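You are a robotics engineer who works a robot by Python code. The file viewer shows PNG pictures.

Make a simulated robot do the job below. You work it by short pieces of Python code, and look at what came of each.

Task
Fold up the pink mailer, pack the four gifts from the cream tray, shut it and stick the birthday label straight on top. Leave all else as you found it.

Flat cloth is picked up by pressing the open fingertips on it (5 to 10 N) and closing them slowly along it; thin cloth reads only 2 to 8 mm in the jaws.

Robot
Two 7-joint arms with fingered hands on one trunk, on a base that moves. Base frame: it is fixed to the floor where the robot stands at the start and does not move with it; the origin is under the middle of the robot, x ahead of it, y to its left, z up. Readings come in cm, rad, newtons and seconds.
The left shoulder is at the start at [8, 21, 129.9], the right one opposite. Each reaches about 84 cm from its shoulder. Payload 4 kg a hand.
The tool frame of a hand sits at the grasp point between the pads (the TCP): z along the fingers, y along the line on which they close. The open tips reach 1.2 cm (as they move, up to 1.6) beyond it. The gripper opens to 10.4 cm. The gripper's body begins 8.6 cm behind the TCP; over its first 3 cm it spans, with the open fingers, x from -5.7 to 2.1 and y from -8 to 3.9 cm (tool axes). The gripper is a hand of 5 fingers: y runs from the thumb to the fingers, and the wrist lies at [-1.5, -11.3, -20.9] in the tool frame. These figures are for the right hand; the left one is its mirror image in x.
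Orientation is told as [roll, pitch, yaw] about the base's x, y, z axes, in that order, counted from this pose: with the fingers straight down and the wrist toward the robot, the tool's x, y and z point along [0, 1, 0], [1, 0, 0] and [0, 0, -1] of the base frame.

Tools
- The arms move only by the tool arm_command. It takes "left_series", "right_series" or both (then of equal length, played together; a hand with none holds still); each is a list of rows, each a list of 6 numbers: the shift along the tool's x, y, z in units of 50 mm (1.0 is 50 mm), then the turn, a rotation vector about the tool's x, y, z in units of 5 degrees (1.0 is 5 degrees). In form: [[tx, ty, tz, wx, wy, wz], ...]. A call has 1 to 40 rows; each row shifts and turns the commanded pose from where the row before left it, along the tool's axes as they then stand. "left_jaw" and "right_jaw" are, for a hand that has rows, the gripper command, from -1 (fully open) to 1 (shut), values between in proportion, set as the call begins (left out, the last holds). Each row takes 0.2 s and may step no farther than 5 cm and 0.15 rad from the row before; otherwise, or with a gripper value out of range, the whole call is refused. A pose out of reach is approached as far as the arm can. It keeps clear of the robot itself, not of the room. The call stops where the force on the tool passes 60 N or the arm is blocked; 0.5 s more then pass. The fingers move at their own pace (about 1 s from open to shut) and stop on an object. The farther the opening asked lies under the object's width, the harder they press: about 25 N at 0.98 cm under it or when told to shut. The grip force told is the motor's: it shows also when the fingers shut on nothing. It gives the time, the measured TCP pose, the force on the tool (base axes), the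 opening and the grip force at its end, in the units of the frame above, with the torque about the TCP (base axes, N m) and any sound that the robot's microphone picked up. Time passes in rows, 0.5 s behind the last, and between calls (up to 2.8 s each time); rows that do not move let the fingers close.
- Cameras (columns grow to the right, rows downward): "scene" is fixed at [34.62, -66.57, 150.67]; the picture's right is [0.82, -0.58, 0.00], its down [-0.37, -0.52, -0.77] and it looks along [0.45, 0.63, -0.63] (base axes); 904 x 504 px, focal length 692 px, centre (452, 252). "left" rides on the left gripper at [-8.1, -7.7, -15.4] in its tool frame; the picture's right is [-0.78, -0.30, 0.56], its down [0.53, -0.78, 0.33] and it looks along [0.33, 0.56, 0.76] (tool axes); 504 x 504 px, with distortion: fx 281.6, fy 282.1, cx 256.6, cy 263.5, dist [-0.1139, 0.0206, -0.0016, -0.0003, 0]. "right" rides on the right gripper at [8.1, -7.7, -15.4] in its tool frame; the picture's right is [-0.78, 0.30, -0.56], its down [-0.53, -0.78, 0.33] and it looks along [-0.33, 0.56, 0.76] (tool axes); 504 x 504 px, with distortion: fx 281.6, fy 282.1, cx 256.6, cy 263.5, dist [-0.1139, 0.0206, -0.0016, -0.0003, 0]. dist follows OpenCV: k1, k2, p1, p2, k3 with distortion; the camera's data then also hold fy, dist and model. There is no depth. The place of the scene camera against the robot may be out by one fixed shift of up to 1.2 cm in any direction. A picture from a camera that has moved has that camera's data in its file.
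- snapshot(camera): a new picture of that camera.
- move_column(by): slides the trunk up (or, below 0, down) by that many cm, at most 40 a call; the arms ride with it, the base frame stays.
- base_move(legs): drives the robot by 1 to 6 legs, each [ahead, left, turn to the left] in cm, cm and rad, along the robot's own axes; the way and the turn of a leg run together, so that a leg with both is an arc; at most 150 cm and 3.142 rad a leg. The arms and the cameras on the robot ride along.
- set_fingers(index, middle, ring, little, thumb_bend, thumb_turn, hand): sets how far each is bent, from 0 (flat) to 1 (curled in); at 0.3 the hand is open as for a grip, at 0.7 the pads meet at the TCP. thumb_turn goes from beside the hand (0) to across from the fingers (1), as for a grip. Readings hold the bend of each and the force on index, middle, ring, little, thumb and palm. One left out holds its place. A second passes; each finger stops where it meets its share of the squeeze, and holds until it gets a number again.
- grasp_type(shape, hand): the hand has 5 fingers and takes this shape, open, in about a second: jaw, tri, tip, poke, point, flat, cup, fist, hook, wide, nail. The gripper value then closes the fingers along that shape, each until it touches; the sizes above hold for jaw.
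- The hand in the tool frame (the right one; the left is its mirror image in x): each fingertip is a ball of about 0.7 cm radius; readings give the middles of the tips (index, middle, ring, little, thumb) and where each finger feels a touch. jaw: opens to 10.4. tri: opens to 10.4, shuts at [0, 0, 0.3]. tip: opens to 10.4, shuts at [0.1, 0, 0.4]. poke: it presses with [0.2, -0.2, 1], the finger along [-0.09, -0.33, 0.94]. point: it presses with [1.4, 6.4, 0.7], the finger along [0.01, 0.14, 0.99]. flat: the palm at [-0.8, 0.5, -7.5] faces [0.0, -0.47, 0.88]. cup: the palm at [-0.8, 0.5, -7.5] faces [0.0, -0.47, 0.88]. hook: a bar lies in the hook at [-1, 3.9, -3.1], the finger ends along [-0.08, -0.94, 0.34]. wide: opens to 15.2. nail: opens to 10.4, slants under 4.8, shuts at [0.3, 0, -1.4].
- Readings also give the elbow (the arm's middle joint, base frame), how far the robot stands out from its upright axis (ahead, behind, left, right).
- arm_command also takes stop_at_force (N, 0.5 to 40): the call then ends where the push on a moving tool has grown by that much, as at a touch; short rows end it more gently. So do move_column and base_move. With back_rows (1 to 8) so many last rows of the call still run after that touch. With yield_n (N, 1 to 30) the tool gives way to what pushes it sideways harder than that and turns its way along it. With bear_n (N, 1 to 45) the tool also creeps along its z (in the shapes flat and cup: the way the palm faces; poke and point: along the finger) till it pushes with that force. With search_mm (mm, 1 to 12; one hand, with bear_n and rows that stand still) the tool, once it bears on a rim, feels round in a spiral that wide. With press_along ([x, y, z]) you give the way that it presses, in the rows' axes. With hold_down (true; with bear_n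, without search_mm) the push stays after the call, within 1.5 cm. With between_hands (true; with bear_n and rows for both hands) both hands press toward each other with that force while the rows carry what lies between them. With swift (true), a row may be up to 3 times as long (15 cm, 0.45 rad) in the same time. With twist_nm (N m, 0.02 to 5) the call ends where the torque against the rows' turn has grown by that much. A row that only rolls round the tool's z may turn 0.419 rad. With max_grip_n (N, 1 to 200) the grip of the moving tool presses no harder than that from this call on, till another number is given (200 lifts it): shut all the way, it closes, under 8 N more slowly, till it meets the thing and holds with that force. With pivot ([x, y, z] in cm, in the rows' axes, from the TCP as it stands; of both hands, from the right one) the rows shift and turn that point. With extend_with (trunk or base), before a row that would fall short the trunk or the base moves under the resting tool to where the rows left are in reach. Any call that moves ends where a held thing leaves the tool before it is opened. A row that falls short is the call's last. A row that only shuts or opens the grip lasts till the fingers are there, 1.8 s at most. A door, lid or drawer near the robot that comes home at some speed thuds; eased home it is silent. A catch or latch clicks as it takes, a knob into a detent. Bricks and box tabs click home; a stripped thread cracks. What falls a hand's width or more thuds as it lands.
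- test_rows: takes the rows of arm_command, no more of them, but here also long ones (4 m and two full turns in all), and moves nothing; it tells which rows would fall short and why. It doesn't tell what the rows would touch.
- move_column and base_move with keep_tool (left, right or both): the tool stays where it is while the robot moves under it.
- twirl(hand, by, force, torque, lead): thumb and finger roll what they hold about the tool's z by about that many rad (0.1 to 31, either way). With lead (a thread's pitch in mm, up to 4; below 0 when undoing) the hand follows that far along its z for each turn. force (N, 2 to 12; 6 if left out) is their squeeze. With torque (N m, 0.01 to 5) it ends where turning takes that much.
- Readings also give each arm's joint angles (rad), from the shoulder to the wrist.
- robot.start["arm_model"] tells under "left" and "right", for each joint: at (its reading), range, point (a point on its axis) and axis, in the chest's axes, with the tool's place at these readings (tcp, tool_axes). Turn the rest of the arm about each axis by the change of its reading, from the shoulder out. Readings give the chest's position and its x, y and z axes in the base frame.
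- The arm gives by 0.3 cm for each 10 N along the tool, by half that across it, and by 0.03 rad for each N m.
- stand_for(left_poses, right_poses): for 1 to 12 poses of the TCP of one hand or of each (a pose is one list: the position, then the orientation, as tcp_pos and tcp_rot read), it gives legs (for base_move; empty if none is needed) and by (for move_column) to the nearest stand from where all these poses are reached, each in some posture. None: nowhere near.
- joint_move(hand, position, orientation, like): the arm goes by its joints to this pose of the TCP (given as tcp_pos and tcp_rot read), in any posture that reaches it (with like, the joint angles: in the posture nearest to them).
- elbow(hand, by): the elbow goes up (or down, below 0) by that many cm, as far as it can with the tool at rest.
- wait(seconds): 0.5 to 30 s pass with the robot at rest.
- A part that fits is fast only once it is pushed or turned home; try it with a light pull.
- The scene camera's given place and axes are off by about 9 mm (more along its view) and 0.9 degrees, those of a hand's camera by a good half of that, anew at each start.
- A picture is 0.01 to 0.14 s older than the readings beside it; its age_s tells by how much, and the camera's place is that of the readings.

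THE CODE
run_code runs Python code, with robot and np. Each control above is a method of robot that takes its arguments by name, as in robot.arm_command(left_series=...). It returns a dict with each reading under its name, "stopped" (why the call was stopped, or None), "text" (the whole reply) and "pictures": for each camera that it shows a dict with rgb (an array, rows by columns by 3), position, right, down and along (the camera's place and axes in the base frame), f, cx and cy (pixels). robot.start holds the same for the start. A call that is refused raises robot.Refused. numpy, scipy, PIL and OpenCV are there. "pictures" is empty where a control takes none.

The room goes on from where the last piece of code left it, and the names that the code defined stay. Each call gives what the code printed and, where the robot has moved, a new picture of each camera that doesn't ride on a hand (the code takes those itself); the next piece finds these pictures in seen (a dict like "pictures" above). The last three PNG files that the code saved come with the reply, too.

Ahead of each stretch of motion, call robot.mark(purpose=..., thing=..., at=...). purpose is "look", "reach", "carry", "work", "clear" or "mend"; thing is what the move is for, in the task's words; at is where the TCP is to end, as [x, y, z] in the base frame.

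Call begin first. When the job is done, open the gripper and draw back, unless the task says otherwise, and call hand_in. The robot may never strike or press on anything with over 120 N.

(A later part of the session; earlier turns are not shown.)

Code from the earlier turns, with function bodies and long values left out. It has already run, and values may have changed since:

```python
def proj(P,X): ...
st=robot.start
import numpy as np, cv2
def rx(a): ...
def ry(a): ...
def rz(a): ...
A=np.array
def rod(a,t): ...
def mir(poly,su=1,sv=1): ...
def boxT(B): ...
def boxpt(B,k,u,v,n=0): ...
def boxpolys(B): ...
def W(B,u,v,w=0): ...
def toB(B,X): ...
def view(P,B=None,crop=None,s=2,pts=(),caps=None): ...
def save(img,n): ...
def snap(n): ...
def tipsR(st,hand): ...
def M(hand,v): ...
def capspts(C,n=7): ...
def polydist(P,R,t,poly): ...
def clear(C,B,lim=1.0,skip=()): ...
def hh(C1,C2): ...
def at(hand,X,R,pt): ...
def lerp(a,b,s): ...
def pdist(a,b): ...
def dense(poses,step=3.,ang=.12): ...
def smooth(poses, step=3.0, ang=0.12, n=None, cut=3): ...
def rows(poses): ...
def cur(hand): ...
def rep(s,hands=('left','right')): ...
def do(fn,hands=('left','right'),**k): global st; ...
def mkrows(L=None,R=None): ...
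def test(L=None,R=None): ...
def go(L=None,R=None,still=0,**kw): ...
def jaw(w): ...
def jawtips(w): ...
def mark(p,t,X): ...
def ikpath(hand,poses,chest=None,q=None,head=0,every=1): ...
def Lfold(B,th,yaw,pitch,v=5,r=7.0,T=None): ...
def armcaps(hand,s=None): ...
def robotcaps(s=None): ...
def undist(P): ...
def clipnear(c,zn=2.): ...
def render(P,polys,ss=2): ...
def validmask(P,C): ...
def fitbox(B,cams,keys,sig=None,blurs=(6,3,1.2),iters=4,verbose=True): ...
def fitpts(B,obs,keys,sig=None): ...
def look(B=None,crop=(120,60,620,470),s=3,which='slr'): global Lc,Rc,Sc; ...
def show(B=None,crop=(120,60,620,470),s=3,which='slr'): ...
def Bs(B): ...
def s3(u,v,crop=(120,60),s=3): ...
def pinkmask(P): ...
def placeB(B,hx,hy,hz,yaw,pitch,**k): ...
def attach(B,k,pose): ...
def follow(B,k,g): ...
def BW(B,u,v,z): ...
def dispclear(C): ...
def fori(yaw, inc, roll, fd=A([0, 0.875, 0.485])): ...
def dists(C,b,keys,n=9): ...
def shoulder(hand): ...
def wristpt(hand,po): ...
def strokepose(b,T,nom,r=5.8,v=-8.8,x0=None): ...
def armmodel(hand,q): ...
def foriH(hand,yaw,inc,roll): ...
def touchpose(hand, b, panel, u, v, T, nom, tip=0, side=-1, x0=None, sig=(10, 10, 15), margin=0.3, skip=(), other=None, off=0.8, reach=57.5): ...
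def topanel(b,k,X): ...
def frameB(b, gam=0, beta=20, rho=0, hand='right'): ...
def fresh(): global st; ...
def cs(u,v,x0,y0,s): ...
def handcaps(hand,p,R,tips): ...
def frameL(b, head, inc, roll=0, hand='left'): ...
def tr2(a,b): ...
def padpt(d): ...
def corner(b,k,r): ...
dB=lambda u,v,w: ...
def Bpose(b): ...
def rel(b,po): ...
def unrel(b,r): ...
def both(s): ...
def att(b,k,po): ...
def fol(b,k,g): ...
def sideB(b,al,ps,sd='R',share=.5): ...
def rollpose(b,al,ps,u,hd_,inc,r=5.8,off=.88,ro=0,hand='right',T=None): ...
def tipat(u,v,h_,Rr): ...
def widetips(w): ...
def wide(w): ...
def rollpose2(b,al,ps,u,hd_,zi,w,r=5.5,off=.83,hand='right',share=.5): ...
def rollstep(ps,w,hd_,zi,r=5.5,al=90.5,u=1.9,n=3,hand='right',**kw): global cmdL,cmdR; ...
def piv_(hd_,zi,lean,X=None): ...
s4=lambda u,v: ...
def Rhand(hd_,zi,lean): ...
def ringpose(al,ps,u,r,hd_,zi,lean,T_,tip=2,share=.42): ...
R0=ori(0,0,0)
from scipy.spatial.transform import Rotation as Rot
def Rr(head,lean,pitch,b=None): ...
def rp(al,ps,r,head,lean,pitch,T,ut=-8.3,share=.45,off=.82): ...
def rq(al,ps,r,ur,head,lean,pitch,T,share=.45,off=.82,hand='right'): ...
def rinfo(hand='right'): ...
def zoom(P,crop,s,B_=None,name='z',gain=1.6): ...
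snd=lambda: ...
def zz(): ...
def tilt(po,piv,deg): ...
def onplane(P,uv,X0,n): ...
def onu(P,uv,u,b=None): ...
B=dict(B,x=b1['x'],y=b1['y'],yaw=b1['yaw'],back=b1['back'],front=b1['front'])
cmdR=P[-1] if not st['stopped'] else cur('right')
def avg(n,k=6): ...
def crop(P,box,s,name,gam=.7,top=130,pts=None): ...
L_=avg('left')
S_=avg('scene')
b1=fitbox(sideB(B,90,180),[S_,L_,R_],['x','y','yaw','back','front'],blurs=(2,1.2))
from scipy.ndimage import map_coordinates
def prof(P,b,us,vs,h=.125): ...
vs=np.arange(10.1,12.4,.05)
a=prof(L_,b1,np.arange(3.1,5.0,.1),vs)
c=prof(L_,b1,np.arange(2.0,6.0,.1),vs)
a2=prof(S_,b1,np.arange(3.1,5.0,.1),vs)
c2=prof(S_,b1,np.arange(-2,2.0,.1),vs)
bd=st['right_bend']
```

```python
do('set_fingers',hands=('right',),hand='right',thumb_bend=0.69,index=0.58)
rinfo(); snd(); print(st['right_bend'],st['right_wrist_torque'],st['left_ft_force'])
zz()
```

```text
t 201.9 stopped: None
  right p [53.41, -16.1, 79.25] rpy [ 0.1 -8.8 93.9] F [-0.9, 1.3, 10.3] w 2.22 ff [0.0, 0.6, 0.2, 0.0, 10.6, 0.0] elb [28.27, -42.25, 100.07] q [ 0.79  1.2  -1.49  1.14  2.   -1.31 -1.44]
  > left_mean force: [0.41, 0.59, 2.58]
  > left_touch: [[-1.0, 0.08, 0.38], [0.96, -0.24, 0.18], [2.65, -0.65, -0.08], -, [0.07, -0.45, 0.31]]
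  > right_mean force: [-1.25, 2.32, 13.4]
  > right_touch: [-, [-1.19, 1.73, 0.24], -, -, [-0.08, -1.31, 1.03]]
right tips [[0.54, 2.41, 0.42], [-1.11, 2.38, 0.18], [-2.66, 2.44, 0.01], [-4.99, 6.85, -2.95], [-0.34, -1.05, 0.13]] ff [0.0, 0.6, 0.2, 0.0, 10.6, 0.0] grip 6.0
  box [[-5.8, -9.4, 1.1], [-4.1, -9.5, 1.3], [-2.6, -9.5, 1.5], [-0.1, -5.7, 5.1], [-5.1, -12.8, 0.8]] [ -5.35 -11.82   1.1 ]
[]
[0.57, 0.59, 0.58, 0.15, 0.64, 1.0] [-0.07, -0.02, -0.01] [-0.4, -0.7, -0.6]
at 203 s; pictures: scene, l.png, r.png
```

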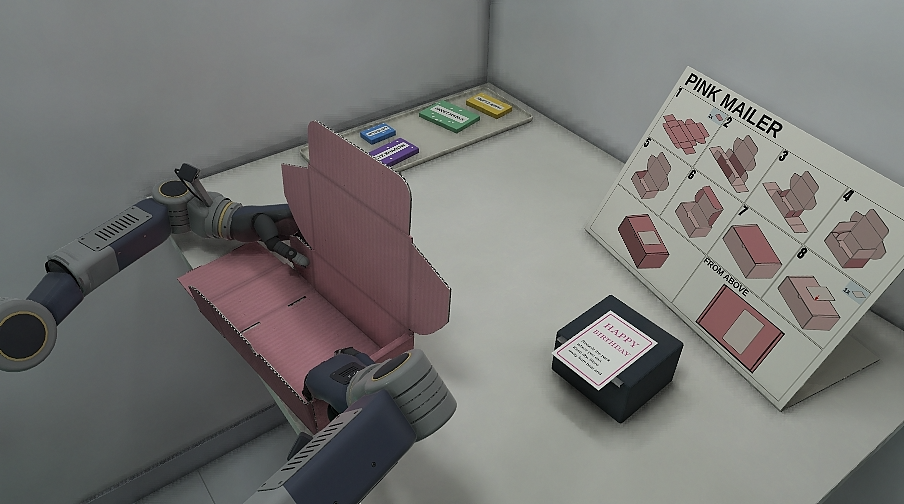

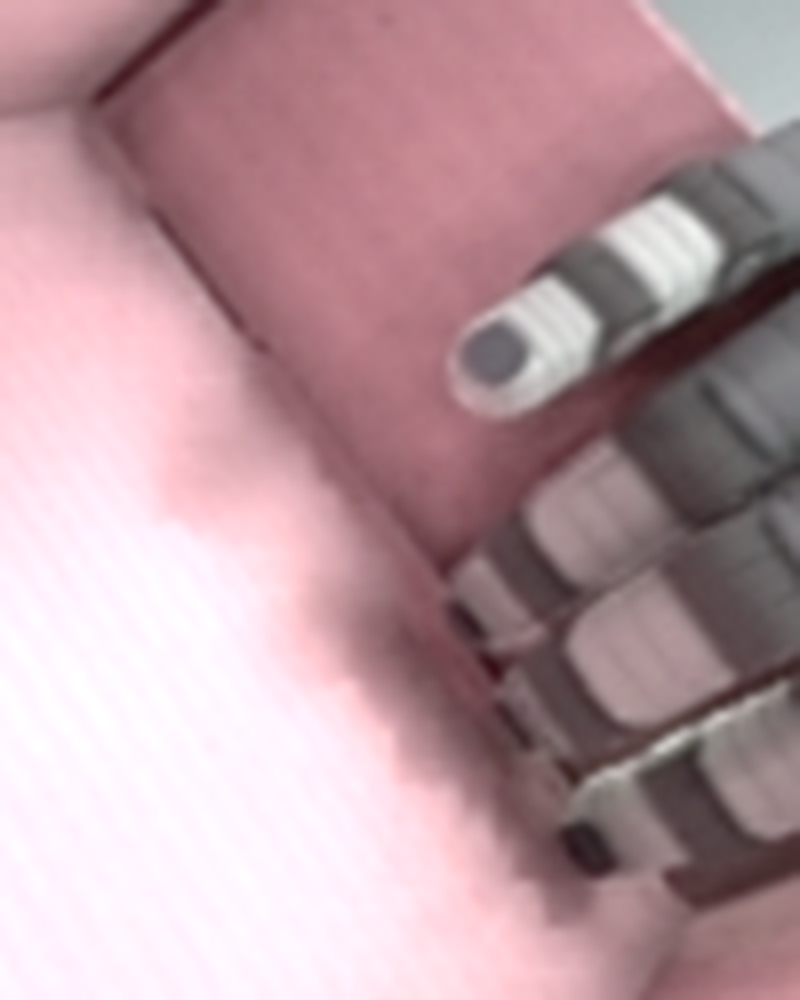

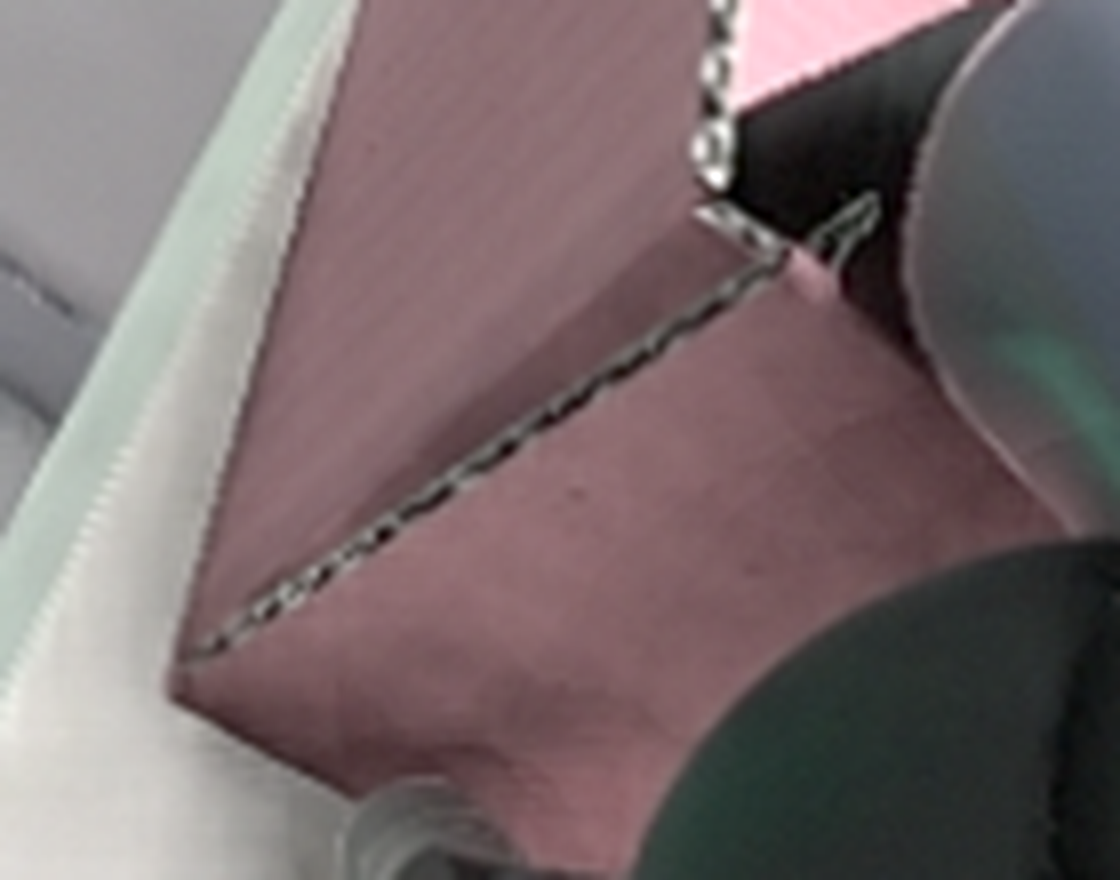

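```python
S_=snap('scene'); L_=snap('left'); R_=snap('right')
b1=fitbox(sideB(B,90,176),[S_,L_,R_],['x','y','yaw','back','front'],blurs=(2,1.2))
B=dict(B,x=b1['x'],y=b1['y'],yaw=b1['yaw'],back=b1['back'],front=b1['front'])
ROOT=A([-4.95,2.66,-6.54])
def palmpose(u,v,h,lean,tl,hand='right'):
    if hand=='right':
        R=rz(B['yaw'])@ry(lean)@rx(tl)@rz(89)@R0; return (W(B,u,v,h)-R@ROOT,R)
    R=rz(B['yaw'])@ry(lean)@rx(-tl)@rz(-89)@R0; return (W(B,u,v,h)-R@(ROOT*[-1,1,1]),R)
TT=A(st['right_fingertips'])
pm,Rm=cur('right'); print('root now',toB(B,pm+Rm@ROOT))
pa=palmpose(1.7,-10.65,8.3,14,16)
print(np.round([toB(B,pa[0]+pa[1]@t) for t in TT],1).tolist(), clear(handcaps('right',*pa,TT),dict(B,oR=0),1.5))
P=smooth([cmdR,(pm+A([0,0,.3]),Rm),pa],step=.8,ang=.06)
ikpath('right',P,every=3)
```

```text
fit {'x': (57.59, 0.02), 'y': (-4.11, 0.03), 'yaw': (7.39, 0.09), 'back': (87.78, 0.1), 'front': (85.26, 0.4)} res 859.1
root now [ -0.64 -10.03   7.97]
[[-5.3, -8.9, 3.1], [-3.6, -9.0, 2.9], [-2.1, -9.0, 2.7], [1.3, -5.6, 6.0], [-4.6, -12.3, 2.2]] [('eFR', 'thumb3', 0.08), ('eBR', 'lit1', 0.6), ('oR', 'thumb3', 1.38)]
0 e 0.02 q [ 0.78  1.19 -1.5   1.1   1.99 -1.32 -1.46] elb [ 28. -42. 100.] wr [ 56. -31.  97.]
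3 e 0.0 q [ 0.75  1.2  -1.46  1.04  2.04 -1.39 -1.44] elb [ 29. -41. 100.] wr [ 57. -31.  98.]
6 e 0.0 q [ 0.63  1.22 -1.42  0.82  2.12 -1.54 -1.46] elb [ 32. -39. 101.] wr [ 61. -32.  97.]
8 e 0.02 q [ 0.59  1.23 -1.41  0.73  2.15 -1.6  -1.47] elb [ 33. -38. 101.] wr [ 62. -32.  97.]
at 203 s; pictures: none, as the robot has not moved
```

```python
pb=palmpose(1.7,-10.65,7.3,14,16)
P=smooth([cmdR,(pm+A([0,0,.3]),Rm),pa],step=.8,ang=.06)+[lerp(pa,pb,s) for s in (.35,.7,1,1,1)]
mark('work','pink mailer right tabs',pb[0])
go(R=P); cmdR=P[-1] if not st['stopped'] else cur('right'); rinfo(); snd(); print(st['right_bend'],st['right_wrist_torque'],st['left_ft_force'])
pm,Rm=cur('right'); print('root now',toB(B,pm+Rm@ROOT))
zz()
```

```text
t 206.0 stopped: None
  right p [54.31, -15.83, 80.09] rpy [ 13.5 -15.4  92.4] F [-0.5, 0.6, 6.0] w 3.06 ff [0.1, 0.1, 0.9, 5.9, 0.4, 0.0] elb [31.65, -38.68, 100.76] q [ 0.6   1.22 -1.43  0.78  2.15 -1.56 -1.48]
  > left_mean force: [0.06, -0.99, -0.01]
  > left_touch: [[-0.86, 0.2, 0.38], [0.96, -0.35, 0.12], [2.65, -0.61, -0.02], -, [0.07, -0.41, 0.32]]
  > right_mean force: [-0.64, 0.77, 6.56]
  > right_touch: [-, -, [-2.85, 1.71, 0.02], [-4.96, 2.01, -7.38], [-0.69, -1.19, 0.61]]
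  > right joints allow a turn about the tool's z of: [4.014, -0.524]
  err right [0.07 0.13 0.22] 1.3
right tips [[0.54, 2.41, 0.42], [-1.11, 2.38, 0.18], [-2.85, 2.29, -0.03], [-5.09, 6.9, -2.79], [-0.67, -1.86, 0.41]] ff [0.1, 0.1, 0.9, 5.9, 0.4, 0.0] grip 3.5
  box [[-5.2, -8.8, 2.3], [-3.5, -8.9, 2.2], [-1.8, -9.1, 1.9], [1.4, -5.5, 5.2], [-4.3, -12.9, 0.9]] [ -4.76 -11.2    1.94]
[]
[0.57, 0.59, 0.58, 0.13, 0.66, 1.0] [-0.03, -0.39, 0.09] [0.2, -0.9, 0.5]
root now [  1.66 -10.56   7.66]
at 206 s; pictures: scene, l.png, r.png
```

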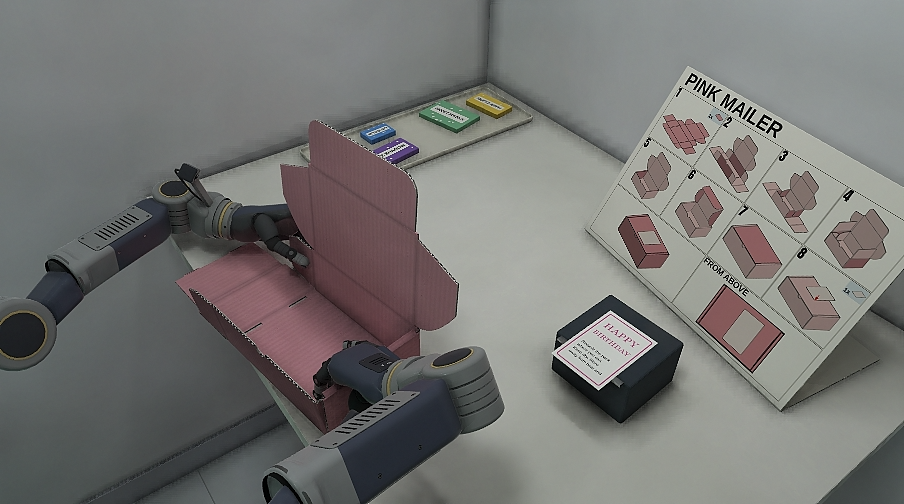

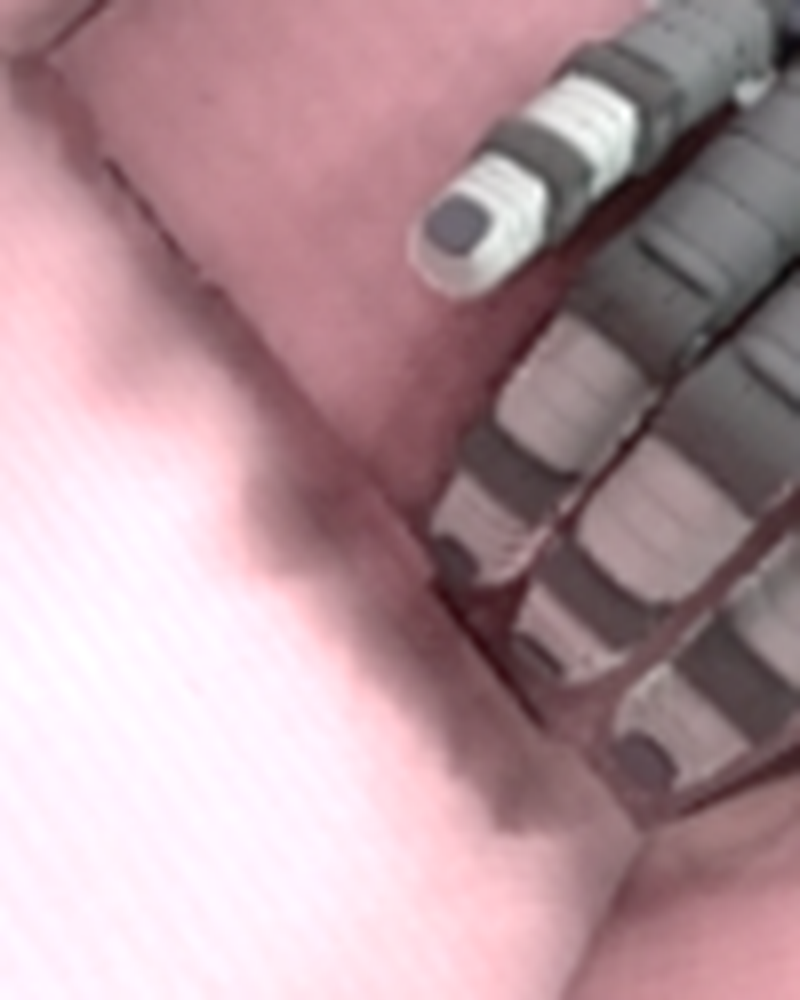

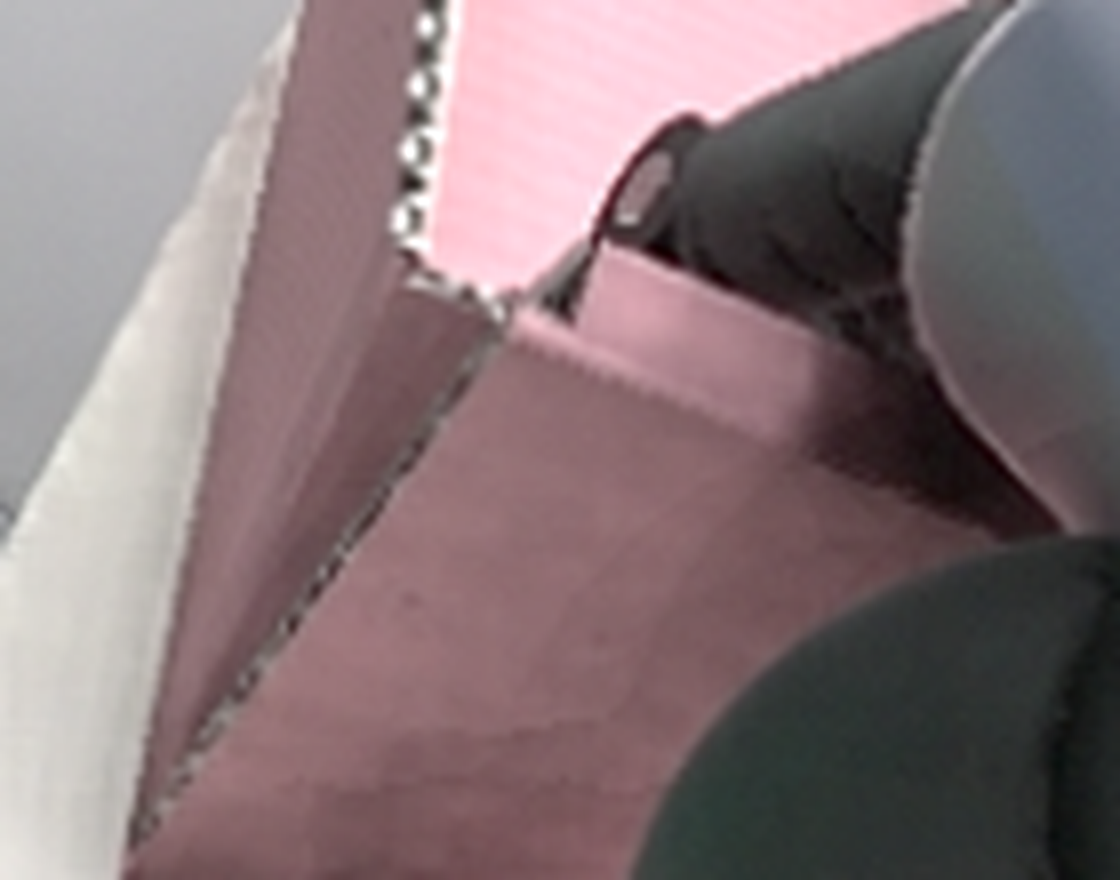

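```python
S_=snap('scene'); L_=snap('left'); R_=snap('right')
b1=fitbox(sideB(dict(B,x=B['x']+.4,y=B['y']-.3,yaw=B['yaw']+2.5),90,170),[S_,L_,R_],['x','y','yaw','back','front'],blurs=(3,2,1.2))
B=dict(B,x=b1['x'],y=b1['y'],yaw=b1['yaw'],back=b1['back'],front=b1['front'])
rinfo(); pm,Rm=cur('right')
print([np.round(toB(B,pm+Rm@A(t)),2) for t in st['right_touch'] if t])
look(b1,crop=(180,200,480,490),s=4,which='slr')
```

```text
fit {'x': (58.18, 0.03), 'y': (-4.32, 0.03), 'yaw': (9.77, 0.09), 'back': (87.68, 0.1), 'front': (84.62, 0.4)} res 850.5
right tips [[0.54, 2.41, 0.42], [-1.11, 2.38, 0.18], [-2.85, 2.29, -0.03], [-5.09, 6.9, -2.79], [-0.67, -1.86, 0.41]] ff [0.1, 0.1, 0.9, 5.9, 0.4, 0.0] grip 3.5
  box [[-6.1, -8.2, 2.3], [-4.4, -8.4, 2.2], [-2.7, -8.7, 1.9], [0.6, -5.2, 5.2], [-5.4, -12.4, 0.9]] [ -5.77 -10.68   1.94]
[array([-2.79, -9.22,  1.73]), array([  0.77, -11.18,   8.27]), array([ -5.36, -11.69,   0.9 ])]
at 206 s; pictures: s.png, l.png, r.png
```

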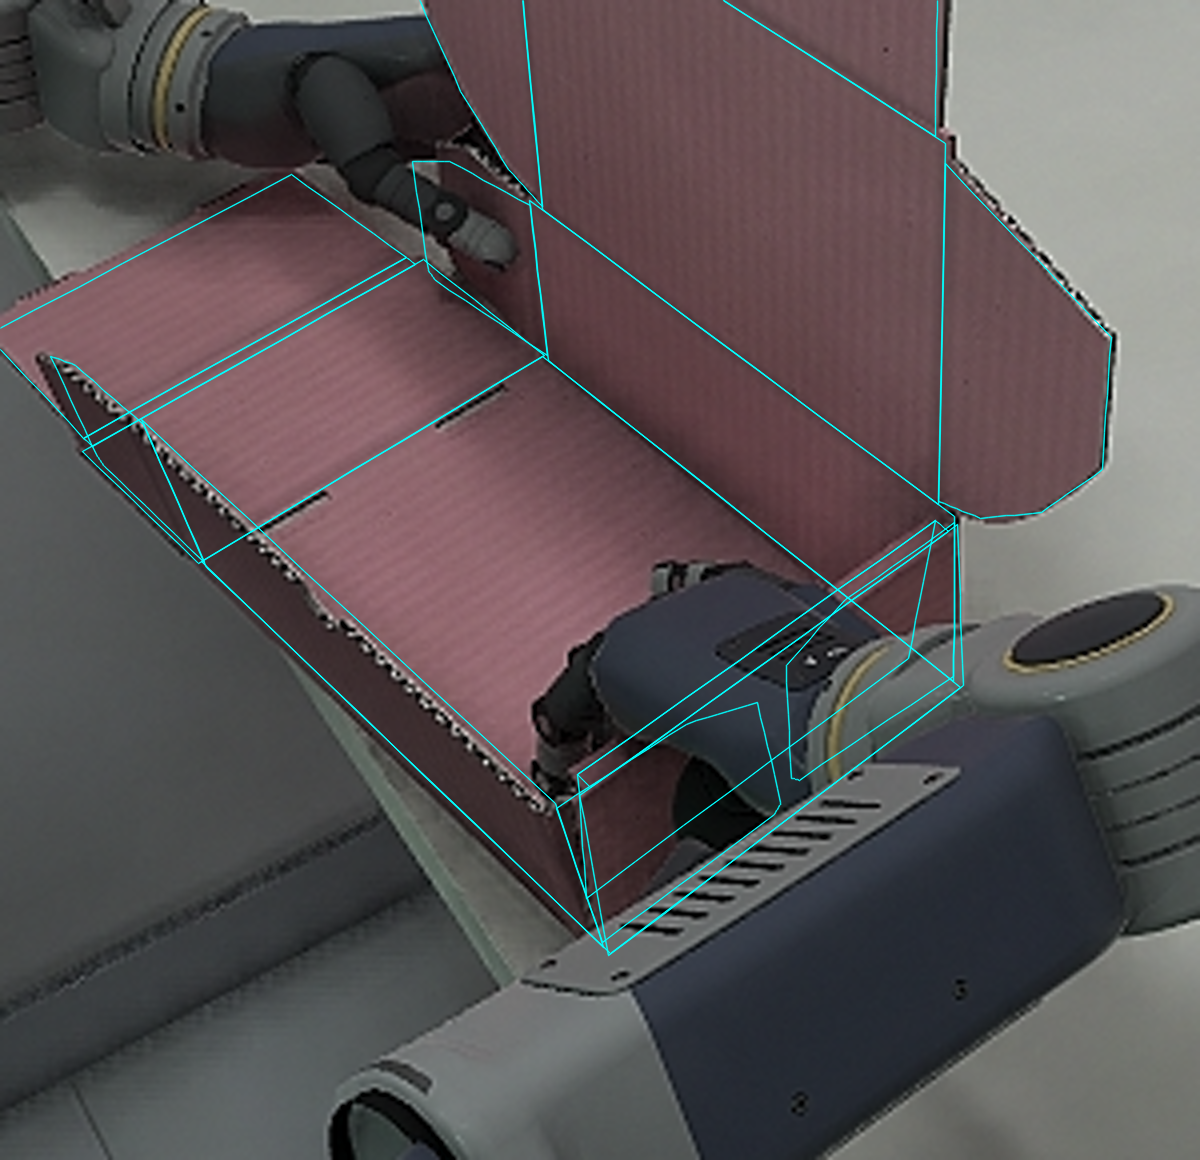

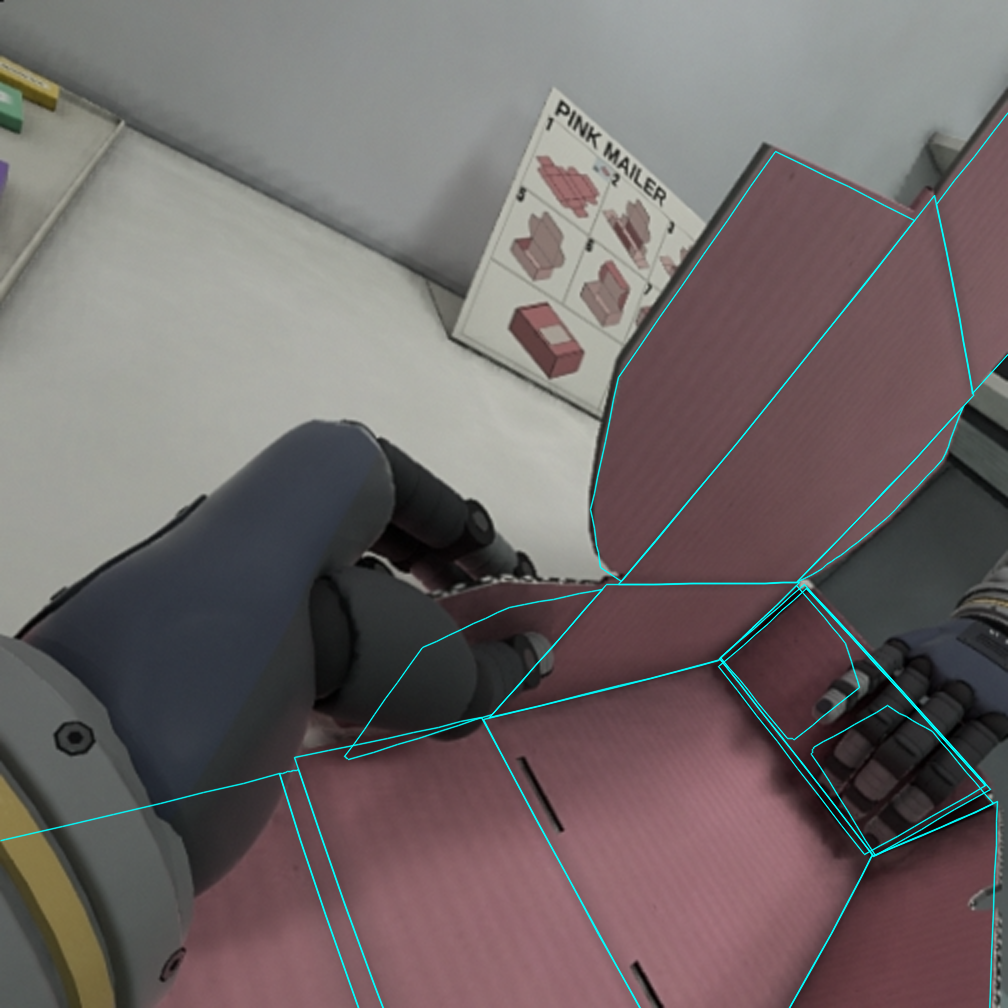

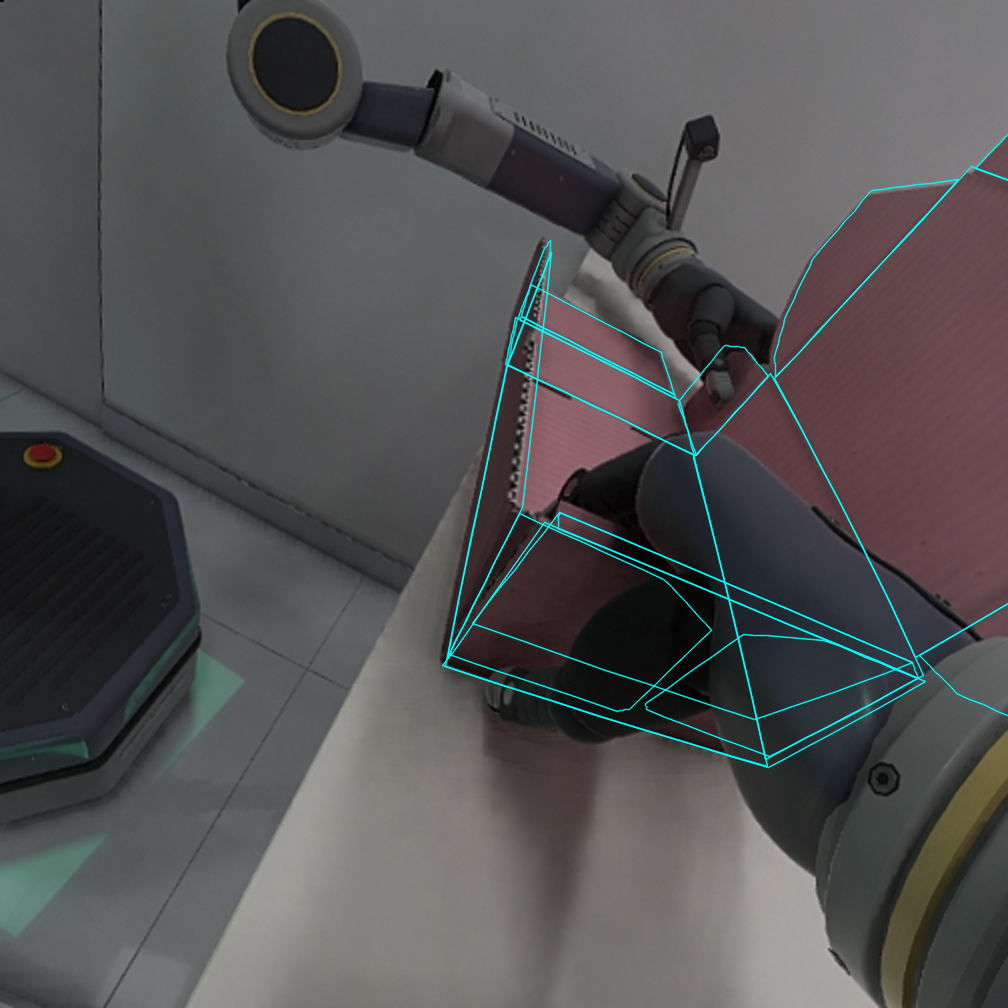

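```python
pm,Rm=cur('right'); top=pm+Rm@A([-4.96,2.01,-7.38])
q=tilt(cmdR,top,-3); p2=(q[0]+A([0,0,-.6]),q[1])
P=[lerp(cmdR,p2,s) for s in (0,.35,.7,1,1)]
mark('work','pink mailer right tabs',p2[0])
go(R=P); cmdR=P[-1] if not st['stopped'] else cur('right'); rinfo(); snd(); print(st['right_wrist_torque'])
do('set_fingers',hands=('right',),hand='right',index=.74,middle=.74,ring=.74,thumb_bend=.72)
rinfo(); snd(); print(st['right_bend'],st['right_wrist_torque'],st['left_ft_force'])
def zz():
    crop(avg('left',3),(340,315,455,450),8,'l.png',top=120); crop(avg('right',3),(205,220,345,345),7,'r.png')
zz()
```

```text
t 206.9 stopped: stopped in row 3 (right hand): the held thing left the tool; the commanded pose is now the measured one
  right p [54.44, -15.91, 80.03] rpy [ 12.9 -14.7  93. ] F [-0.8, 1.8, 3.6] w 3.19 ff [0.1, 0.6, 0.1, 2.9, 0.0, 0.0] elb [31.65, -38.68, 100.76] q [ 0.6   1.22 -1.42  0.78  2.14 -1.56 -1.48]
  > left_touch: [[-0.8, 0.09, 0.4], [0.85, -0.29, 0.24], [2.63, -0.56, -0.08], -, [0.09, -0.38, 0.35]]
  > right_touch: [-, [-1.17, 1.64, 0.16], -, [-4.92, 1.87, -7.28], -]
  > right joints allow a turn about the tool's z of: [4.014, -0.524]
  > stopped in row 3 (right hand): the held thing left the tool; the commanded pose is now the measured one
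  err right [0.14 0.39 0.77] 2.8
right tips [[0.54, 2.41, 0.42], [-1.12, 2.33, 0.28], [-2.86, 2.47, 0.11], [-4.97, 6.86, -2.86], [-0.89, -1.97, 0.32]] ff [0.1, 0.6, 0.1, 2.9, 0.0, 0.0] grip 1.3
  box [[-6.0, -8.3, 2.2], [-4.3, -8.5, 2.0], [-2.6, -8.5, 1.8], [0.5, -5.3, 5.2], [-5.1, -12.6, 0.9]] [ -5.65 -10.78   1.88]
[]
[0.01, -0.22, 0.04]
t 208.3 stopped: None
  right p [54.41, -15.93, 80.08] rpy [ 12.6 -13.9  93.5] F [-0.1, 2.4, 1.3] w 0.78 ff [4.0, 2.5, 1.0, 3.2, 6.5, 0.0] elb [32.18, -38.58, 101.01] q [ 0.6   1.22 -1.43  0.79  2.13 -1.56 -1.48]
  > left_mean force: [1.25, -0.26, 1.62]
  > left_touch: [[-0.48, 0.02, 0.33], [0.91, -0.14, 0.31], [2.58, -0.61, -0.03], -, [0.29, -0.36, 0.24]]
  > right_mean force: [-0.29, 0.35, 2.91]
  > right_touch: [[0.66, 0.37, 0.1], [-1.12, 0.26, -0.06], [-2.89, 0.49, -0.4], [-5.0, 2.07, -7.2], [-0.28, -0.77, 0.58]]
right tips [[0.6, 0.76, 0.15], [-0.98, 0.89, 0.07], [-2.88, 1.05, -0.28], [-4.97, 6.86, -2.86], [-0.36, -1.34, 0.48]] ff [4.0, 2.5, 1.0, 3.2, 6.5, 0.0] grip 8.9
  box [[-6.2, -10.0, 2.1], [-4.6, -10.0, 1.9], [-2.7, -10.0, 1.8], [0.4, -5.2, 5.2], [-5.6, -12.0, 1.1]] [ -5.68 -10.8    1.93]
[]
[0.71, 0.7, 0.7, 0.14, 0.73, 1.0] [-0.08, -0.23, 0.13] [0.1, -1.4, 2.8]
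at 209 s; pictures: scene, l.png, r.png
```

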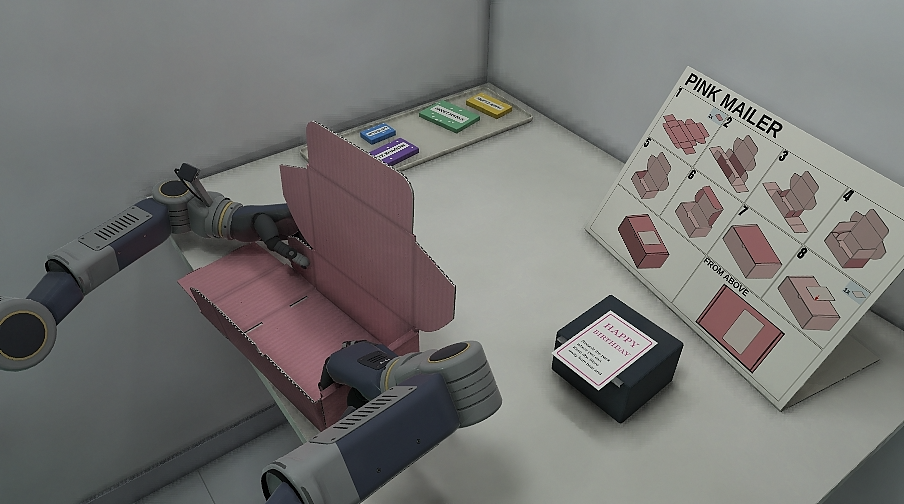

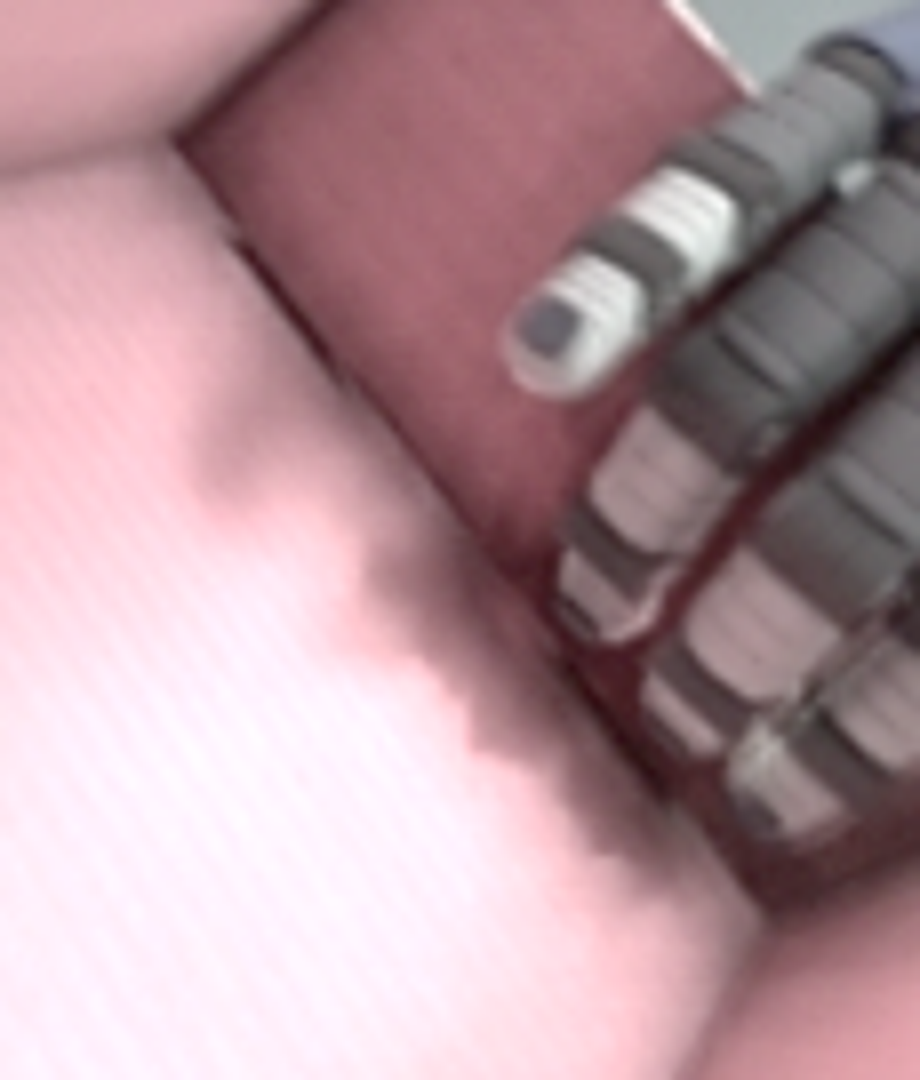

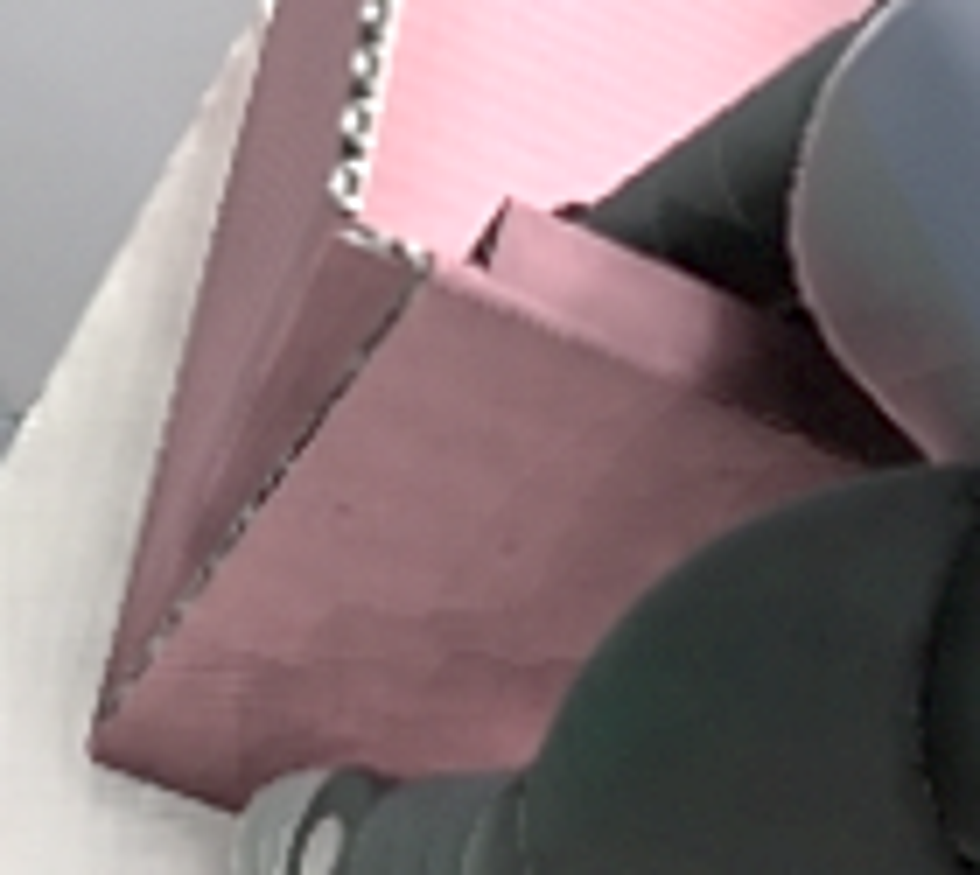

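```python
cmdL=cur('left'); cmdR=cur('right')
pm,Rm=cmdR; top=pm+Rm@A([-4.96,2.01,-7.3])
def rotab(po,piv,ax,deg):
    Q=Rot.from_rotvec(A(ax,float)/np.linalg.norm(ax)*np.radians(deg)).as_matrix(); return (piv+Q@(po[0]-piv),Q@po[1])
q=rotab(cmdR,top,dB(0,1,0),3.0); p2=(q[0]+A([0,0,-1.25]),q[1])
P=[lerp(cmdR,p2,s) for s in (0,.2,.4,.6,.8,1,1,1)]
go(R=P); cmdR=P[-1] if not st['stopped'] else cur('right'); rinfo(); snd(); print(st['right_wrist_torque'])
zz()
```

```text
t 210.2 stopped: None
  right p [54.43, -15.64, 79.97] rpy [ 14.1 -14.   93. ] F [4.2, 3.7, 17.7] w 0.81 ff [6.4, 2.6, 1.8, 13.0, 10.9, 0.1] elb [32.42, -38.41, 100.5] q [ 0.58  1.22 -1.42  0.75  2.13 -1.58 -1.47]
  > left_mean force: [0.96, -2.76, 2.99]
  > left_touch: [[-0.4, 0.01, 0.25], [0.92, -0.16, 0.33], [2.62, -0.67, -0.07], -, [0.2, -0.43, 0.24]]
  > right_mean force: [3.09, 3.18, 18.6]
  > right_touch: [[0.61, -0.18, -0.13], [-1.09, -0.23, -0.16], [-2.78, 0.11, -0.59], [-4.97, 1.87, -7.64], [-0.15, -1.31, 0.63]]
  > right joints allow a turn about the tool's z of: [3.84, -0.524]
  err right [0.34 0.34 0.79] 1.6
right tips [[0.62, 0.23, -0.02], [-1.1, 0.37, -0.18], [-2.86, 0.52, -0.44], [-4.97, 6.86, -2.86], [-0.18, -1.8, 0.5]] ff [6.4, 2.6, 1.8, 13.0, 10.9, 0.1] grip 17.8
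  box [[-6.2, -10.3, 2.0], [-4.5, -10.3, 1.8], [-2.7, -10.3, 1.7], [0.6, -4.9, 5.0], [-5.8, -12.1, 0.9]] [ -5.62 -10.51   1.82]
[]
[-0.27, -1.08, 0.3]
at 210 s; pictures: scene, l.png, r.png
```

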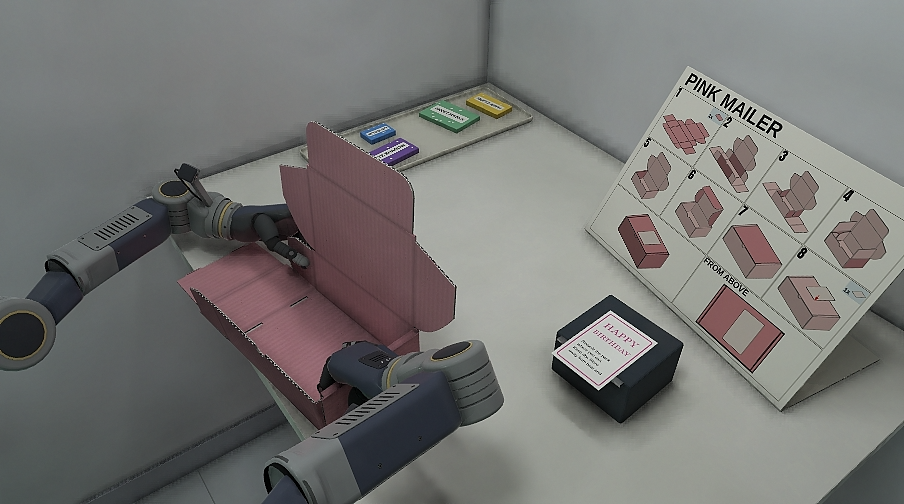

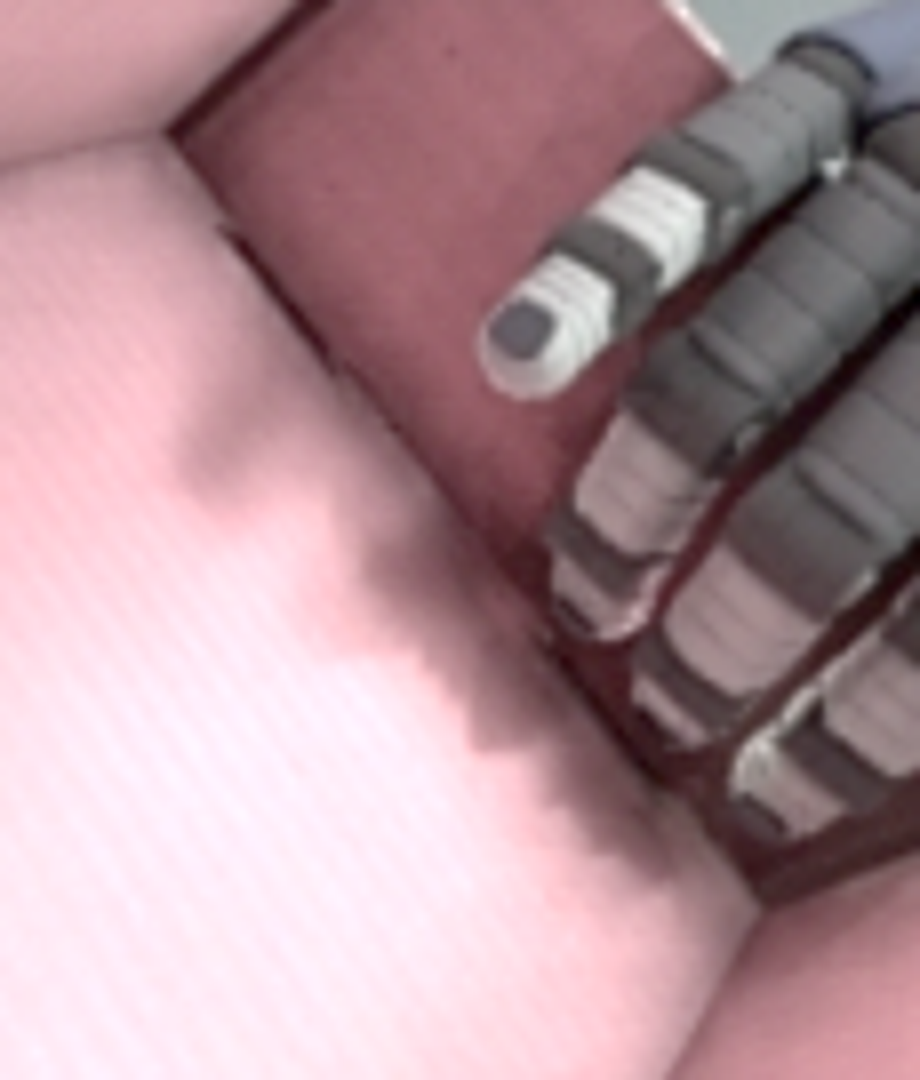

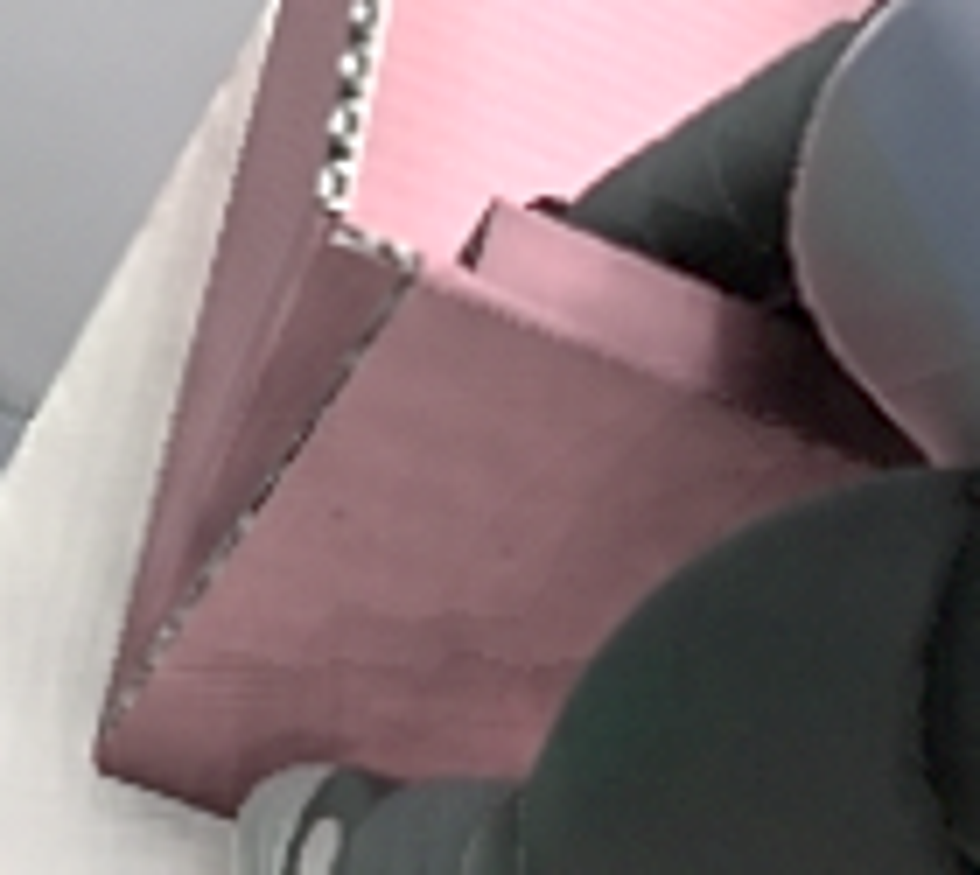

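```python
bd=st['right_bend']; print(bd)
do('set_fingers',hands=('right',),hand='right',index=bd[0]-.075,middle=bd[1]-.07,ring=bd[2]-.07)
rinfo(); snd(); print(st['right_bend'],st['right_wrist_torque'],st['left_ft_force'])
zz()
```

```text
[0.72, 0.72, 0.72, 0.14, 0.66, 1.0]
t 211.5 stopped: None
  right p [54.42, -15.94, 79.97] rpy [ 14.  -13.8  93.2] F [2.3, -0.8, 17.1] w 1.79 ff [0.1, 0.8, 0.8, 16.9, 7.7, 0.2] elb [32.58, -38.12, 100.9] q [ 0.58  1.22 -1.42  0.75  2.13 -1.58 -1.48]
  > left_mean force: [0.48, -2.32, 2.55]
  > left_touch: [[-0.42, -0.07, 0.36], [1.02, -0.34, 0.32], [2.59, -0.59, -0.06], -, [0.21, -0.41, 0.23]]
  > right_mean force: [2.94, 0.71, 17.89]
  > right_touch: [-, [-1.19, 0.78, 0.17], [-3.0, 1.0, -0.39], [-4.89, 1.86, -7.62], [-0.2, -1.13, 0.61]]
right tips [[0.76, 1.47, 0.3], [-1.28, 1.3, 0.16], [-2.92, 1.61, -0.23], [-4.97, 6.86, -2.86], [-0.31, -1.66, 0.38]] ff [0.1, 0.8, 0.8, 16.9, 7.7, 0.2] grip 12.6
  box [[-6.3, -9.3, 2.1], [-4.3, -9.6, 1.7], [-2.6, -9.5, 1.7], [0.5, -5.2, 5.0], [-5.6, -12.3, 1.0]] [ -5.68 -10.81   1.82]
[]
[0.65, 0.66, 0.66, 0.14, 0.67, 1.0] [-0.36, -1.11, 0.45] [-0.3, -2.4, 3.0]
at 212 s; pictures: scene, l.png, r.png
```

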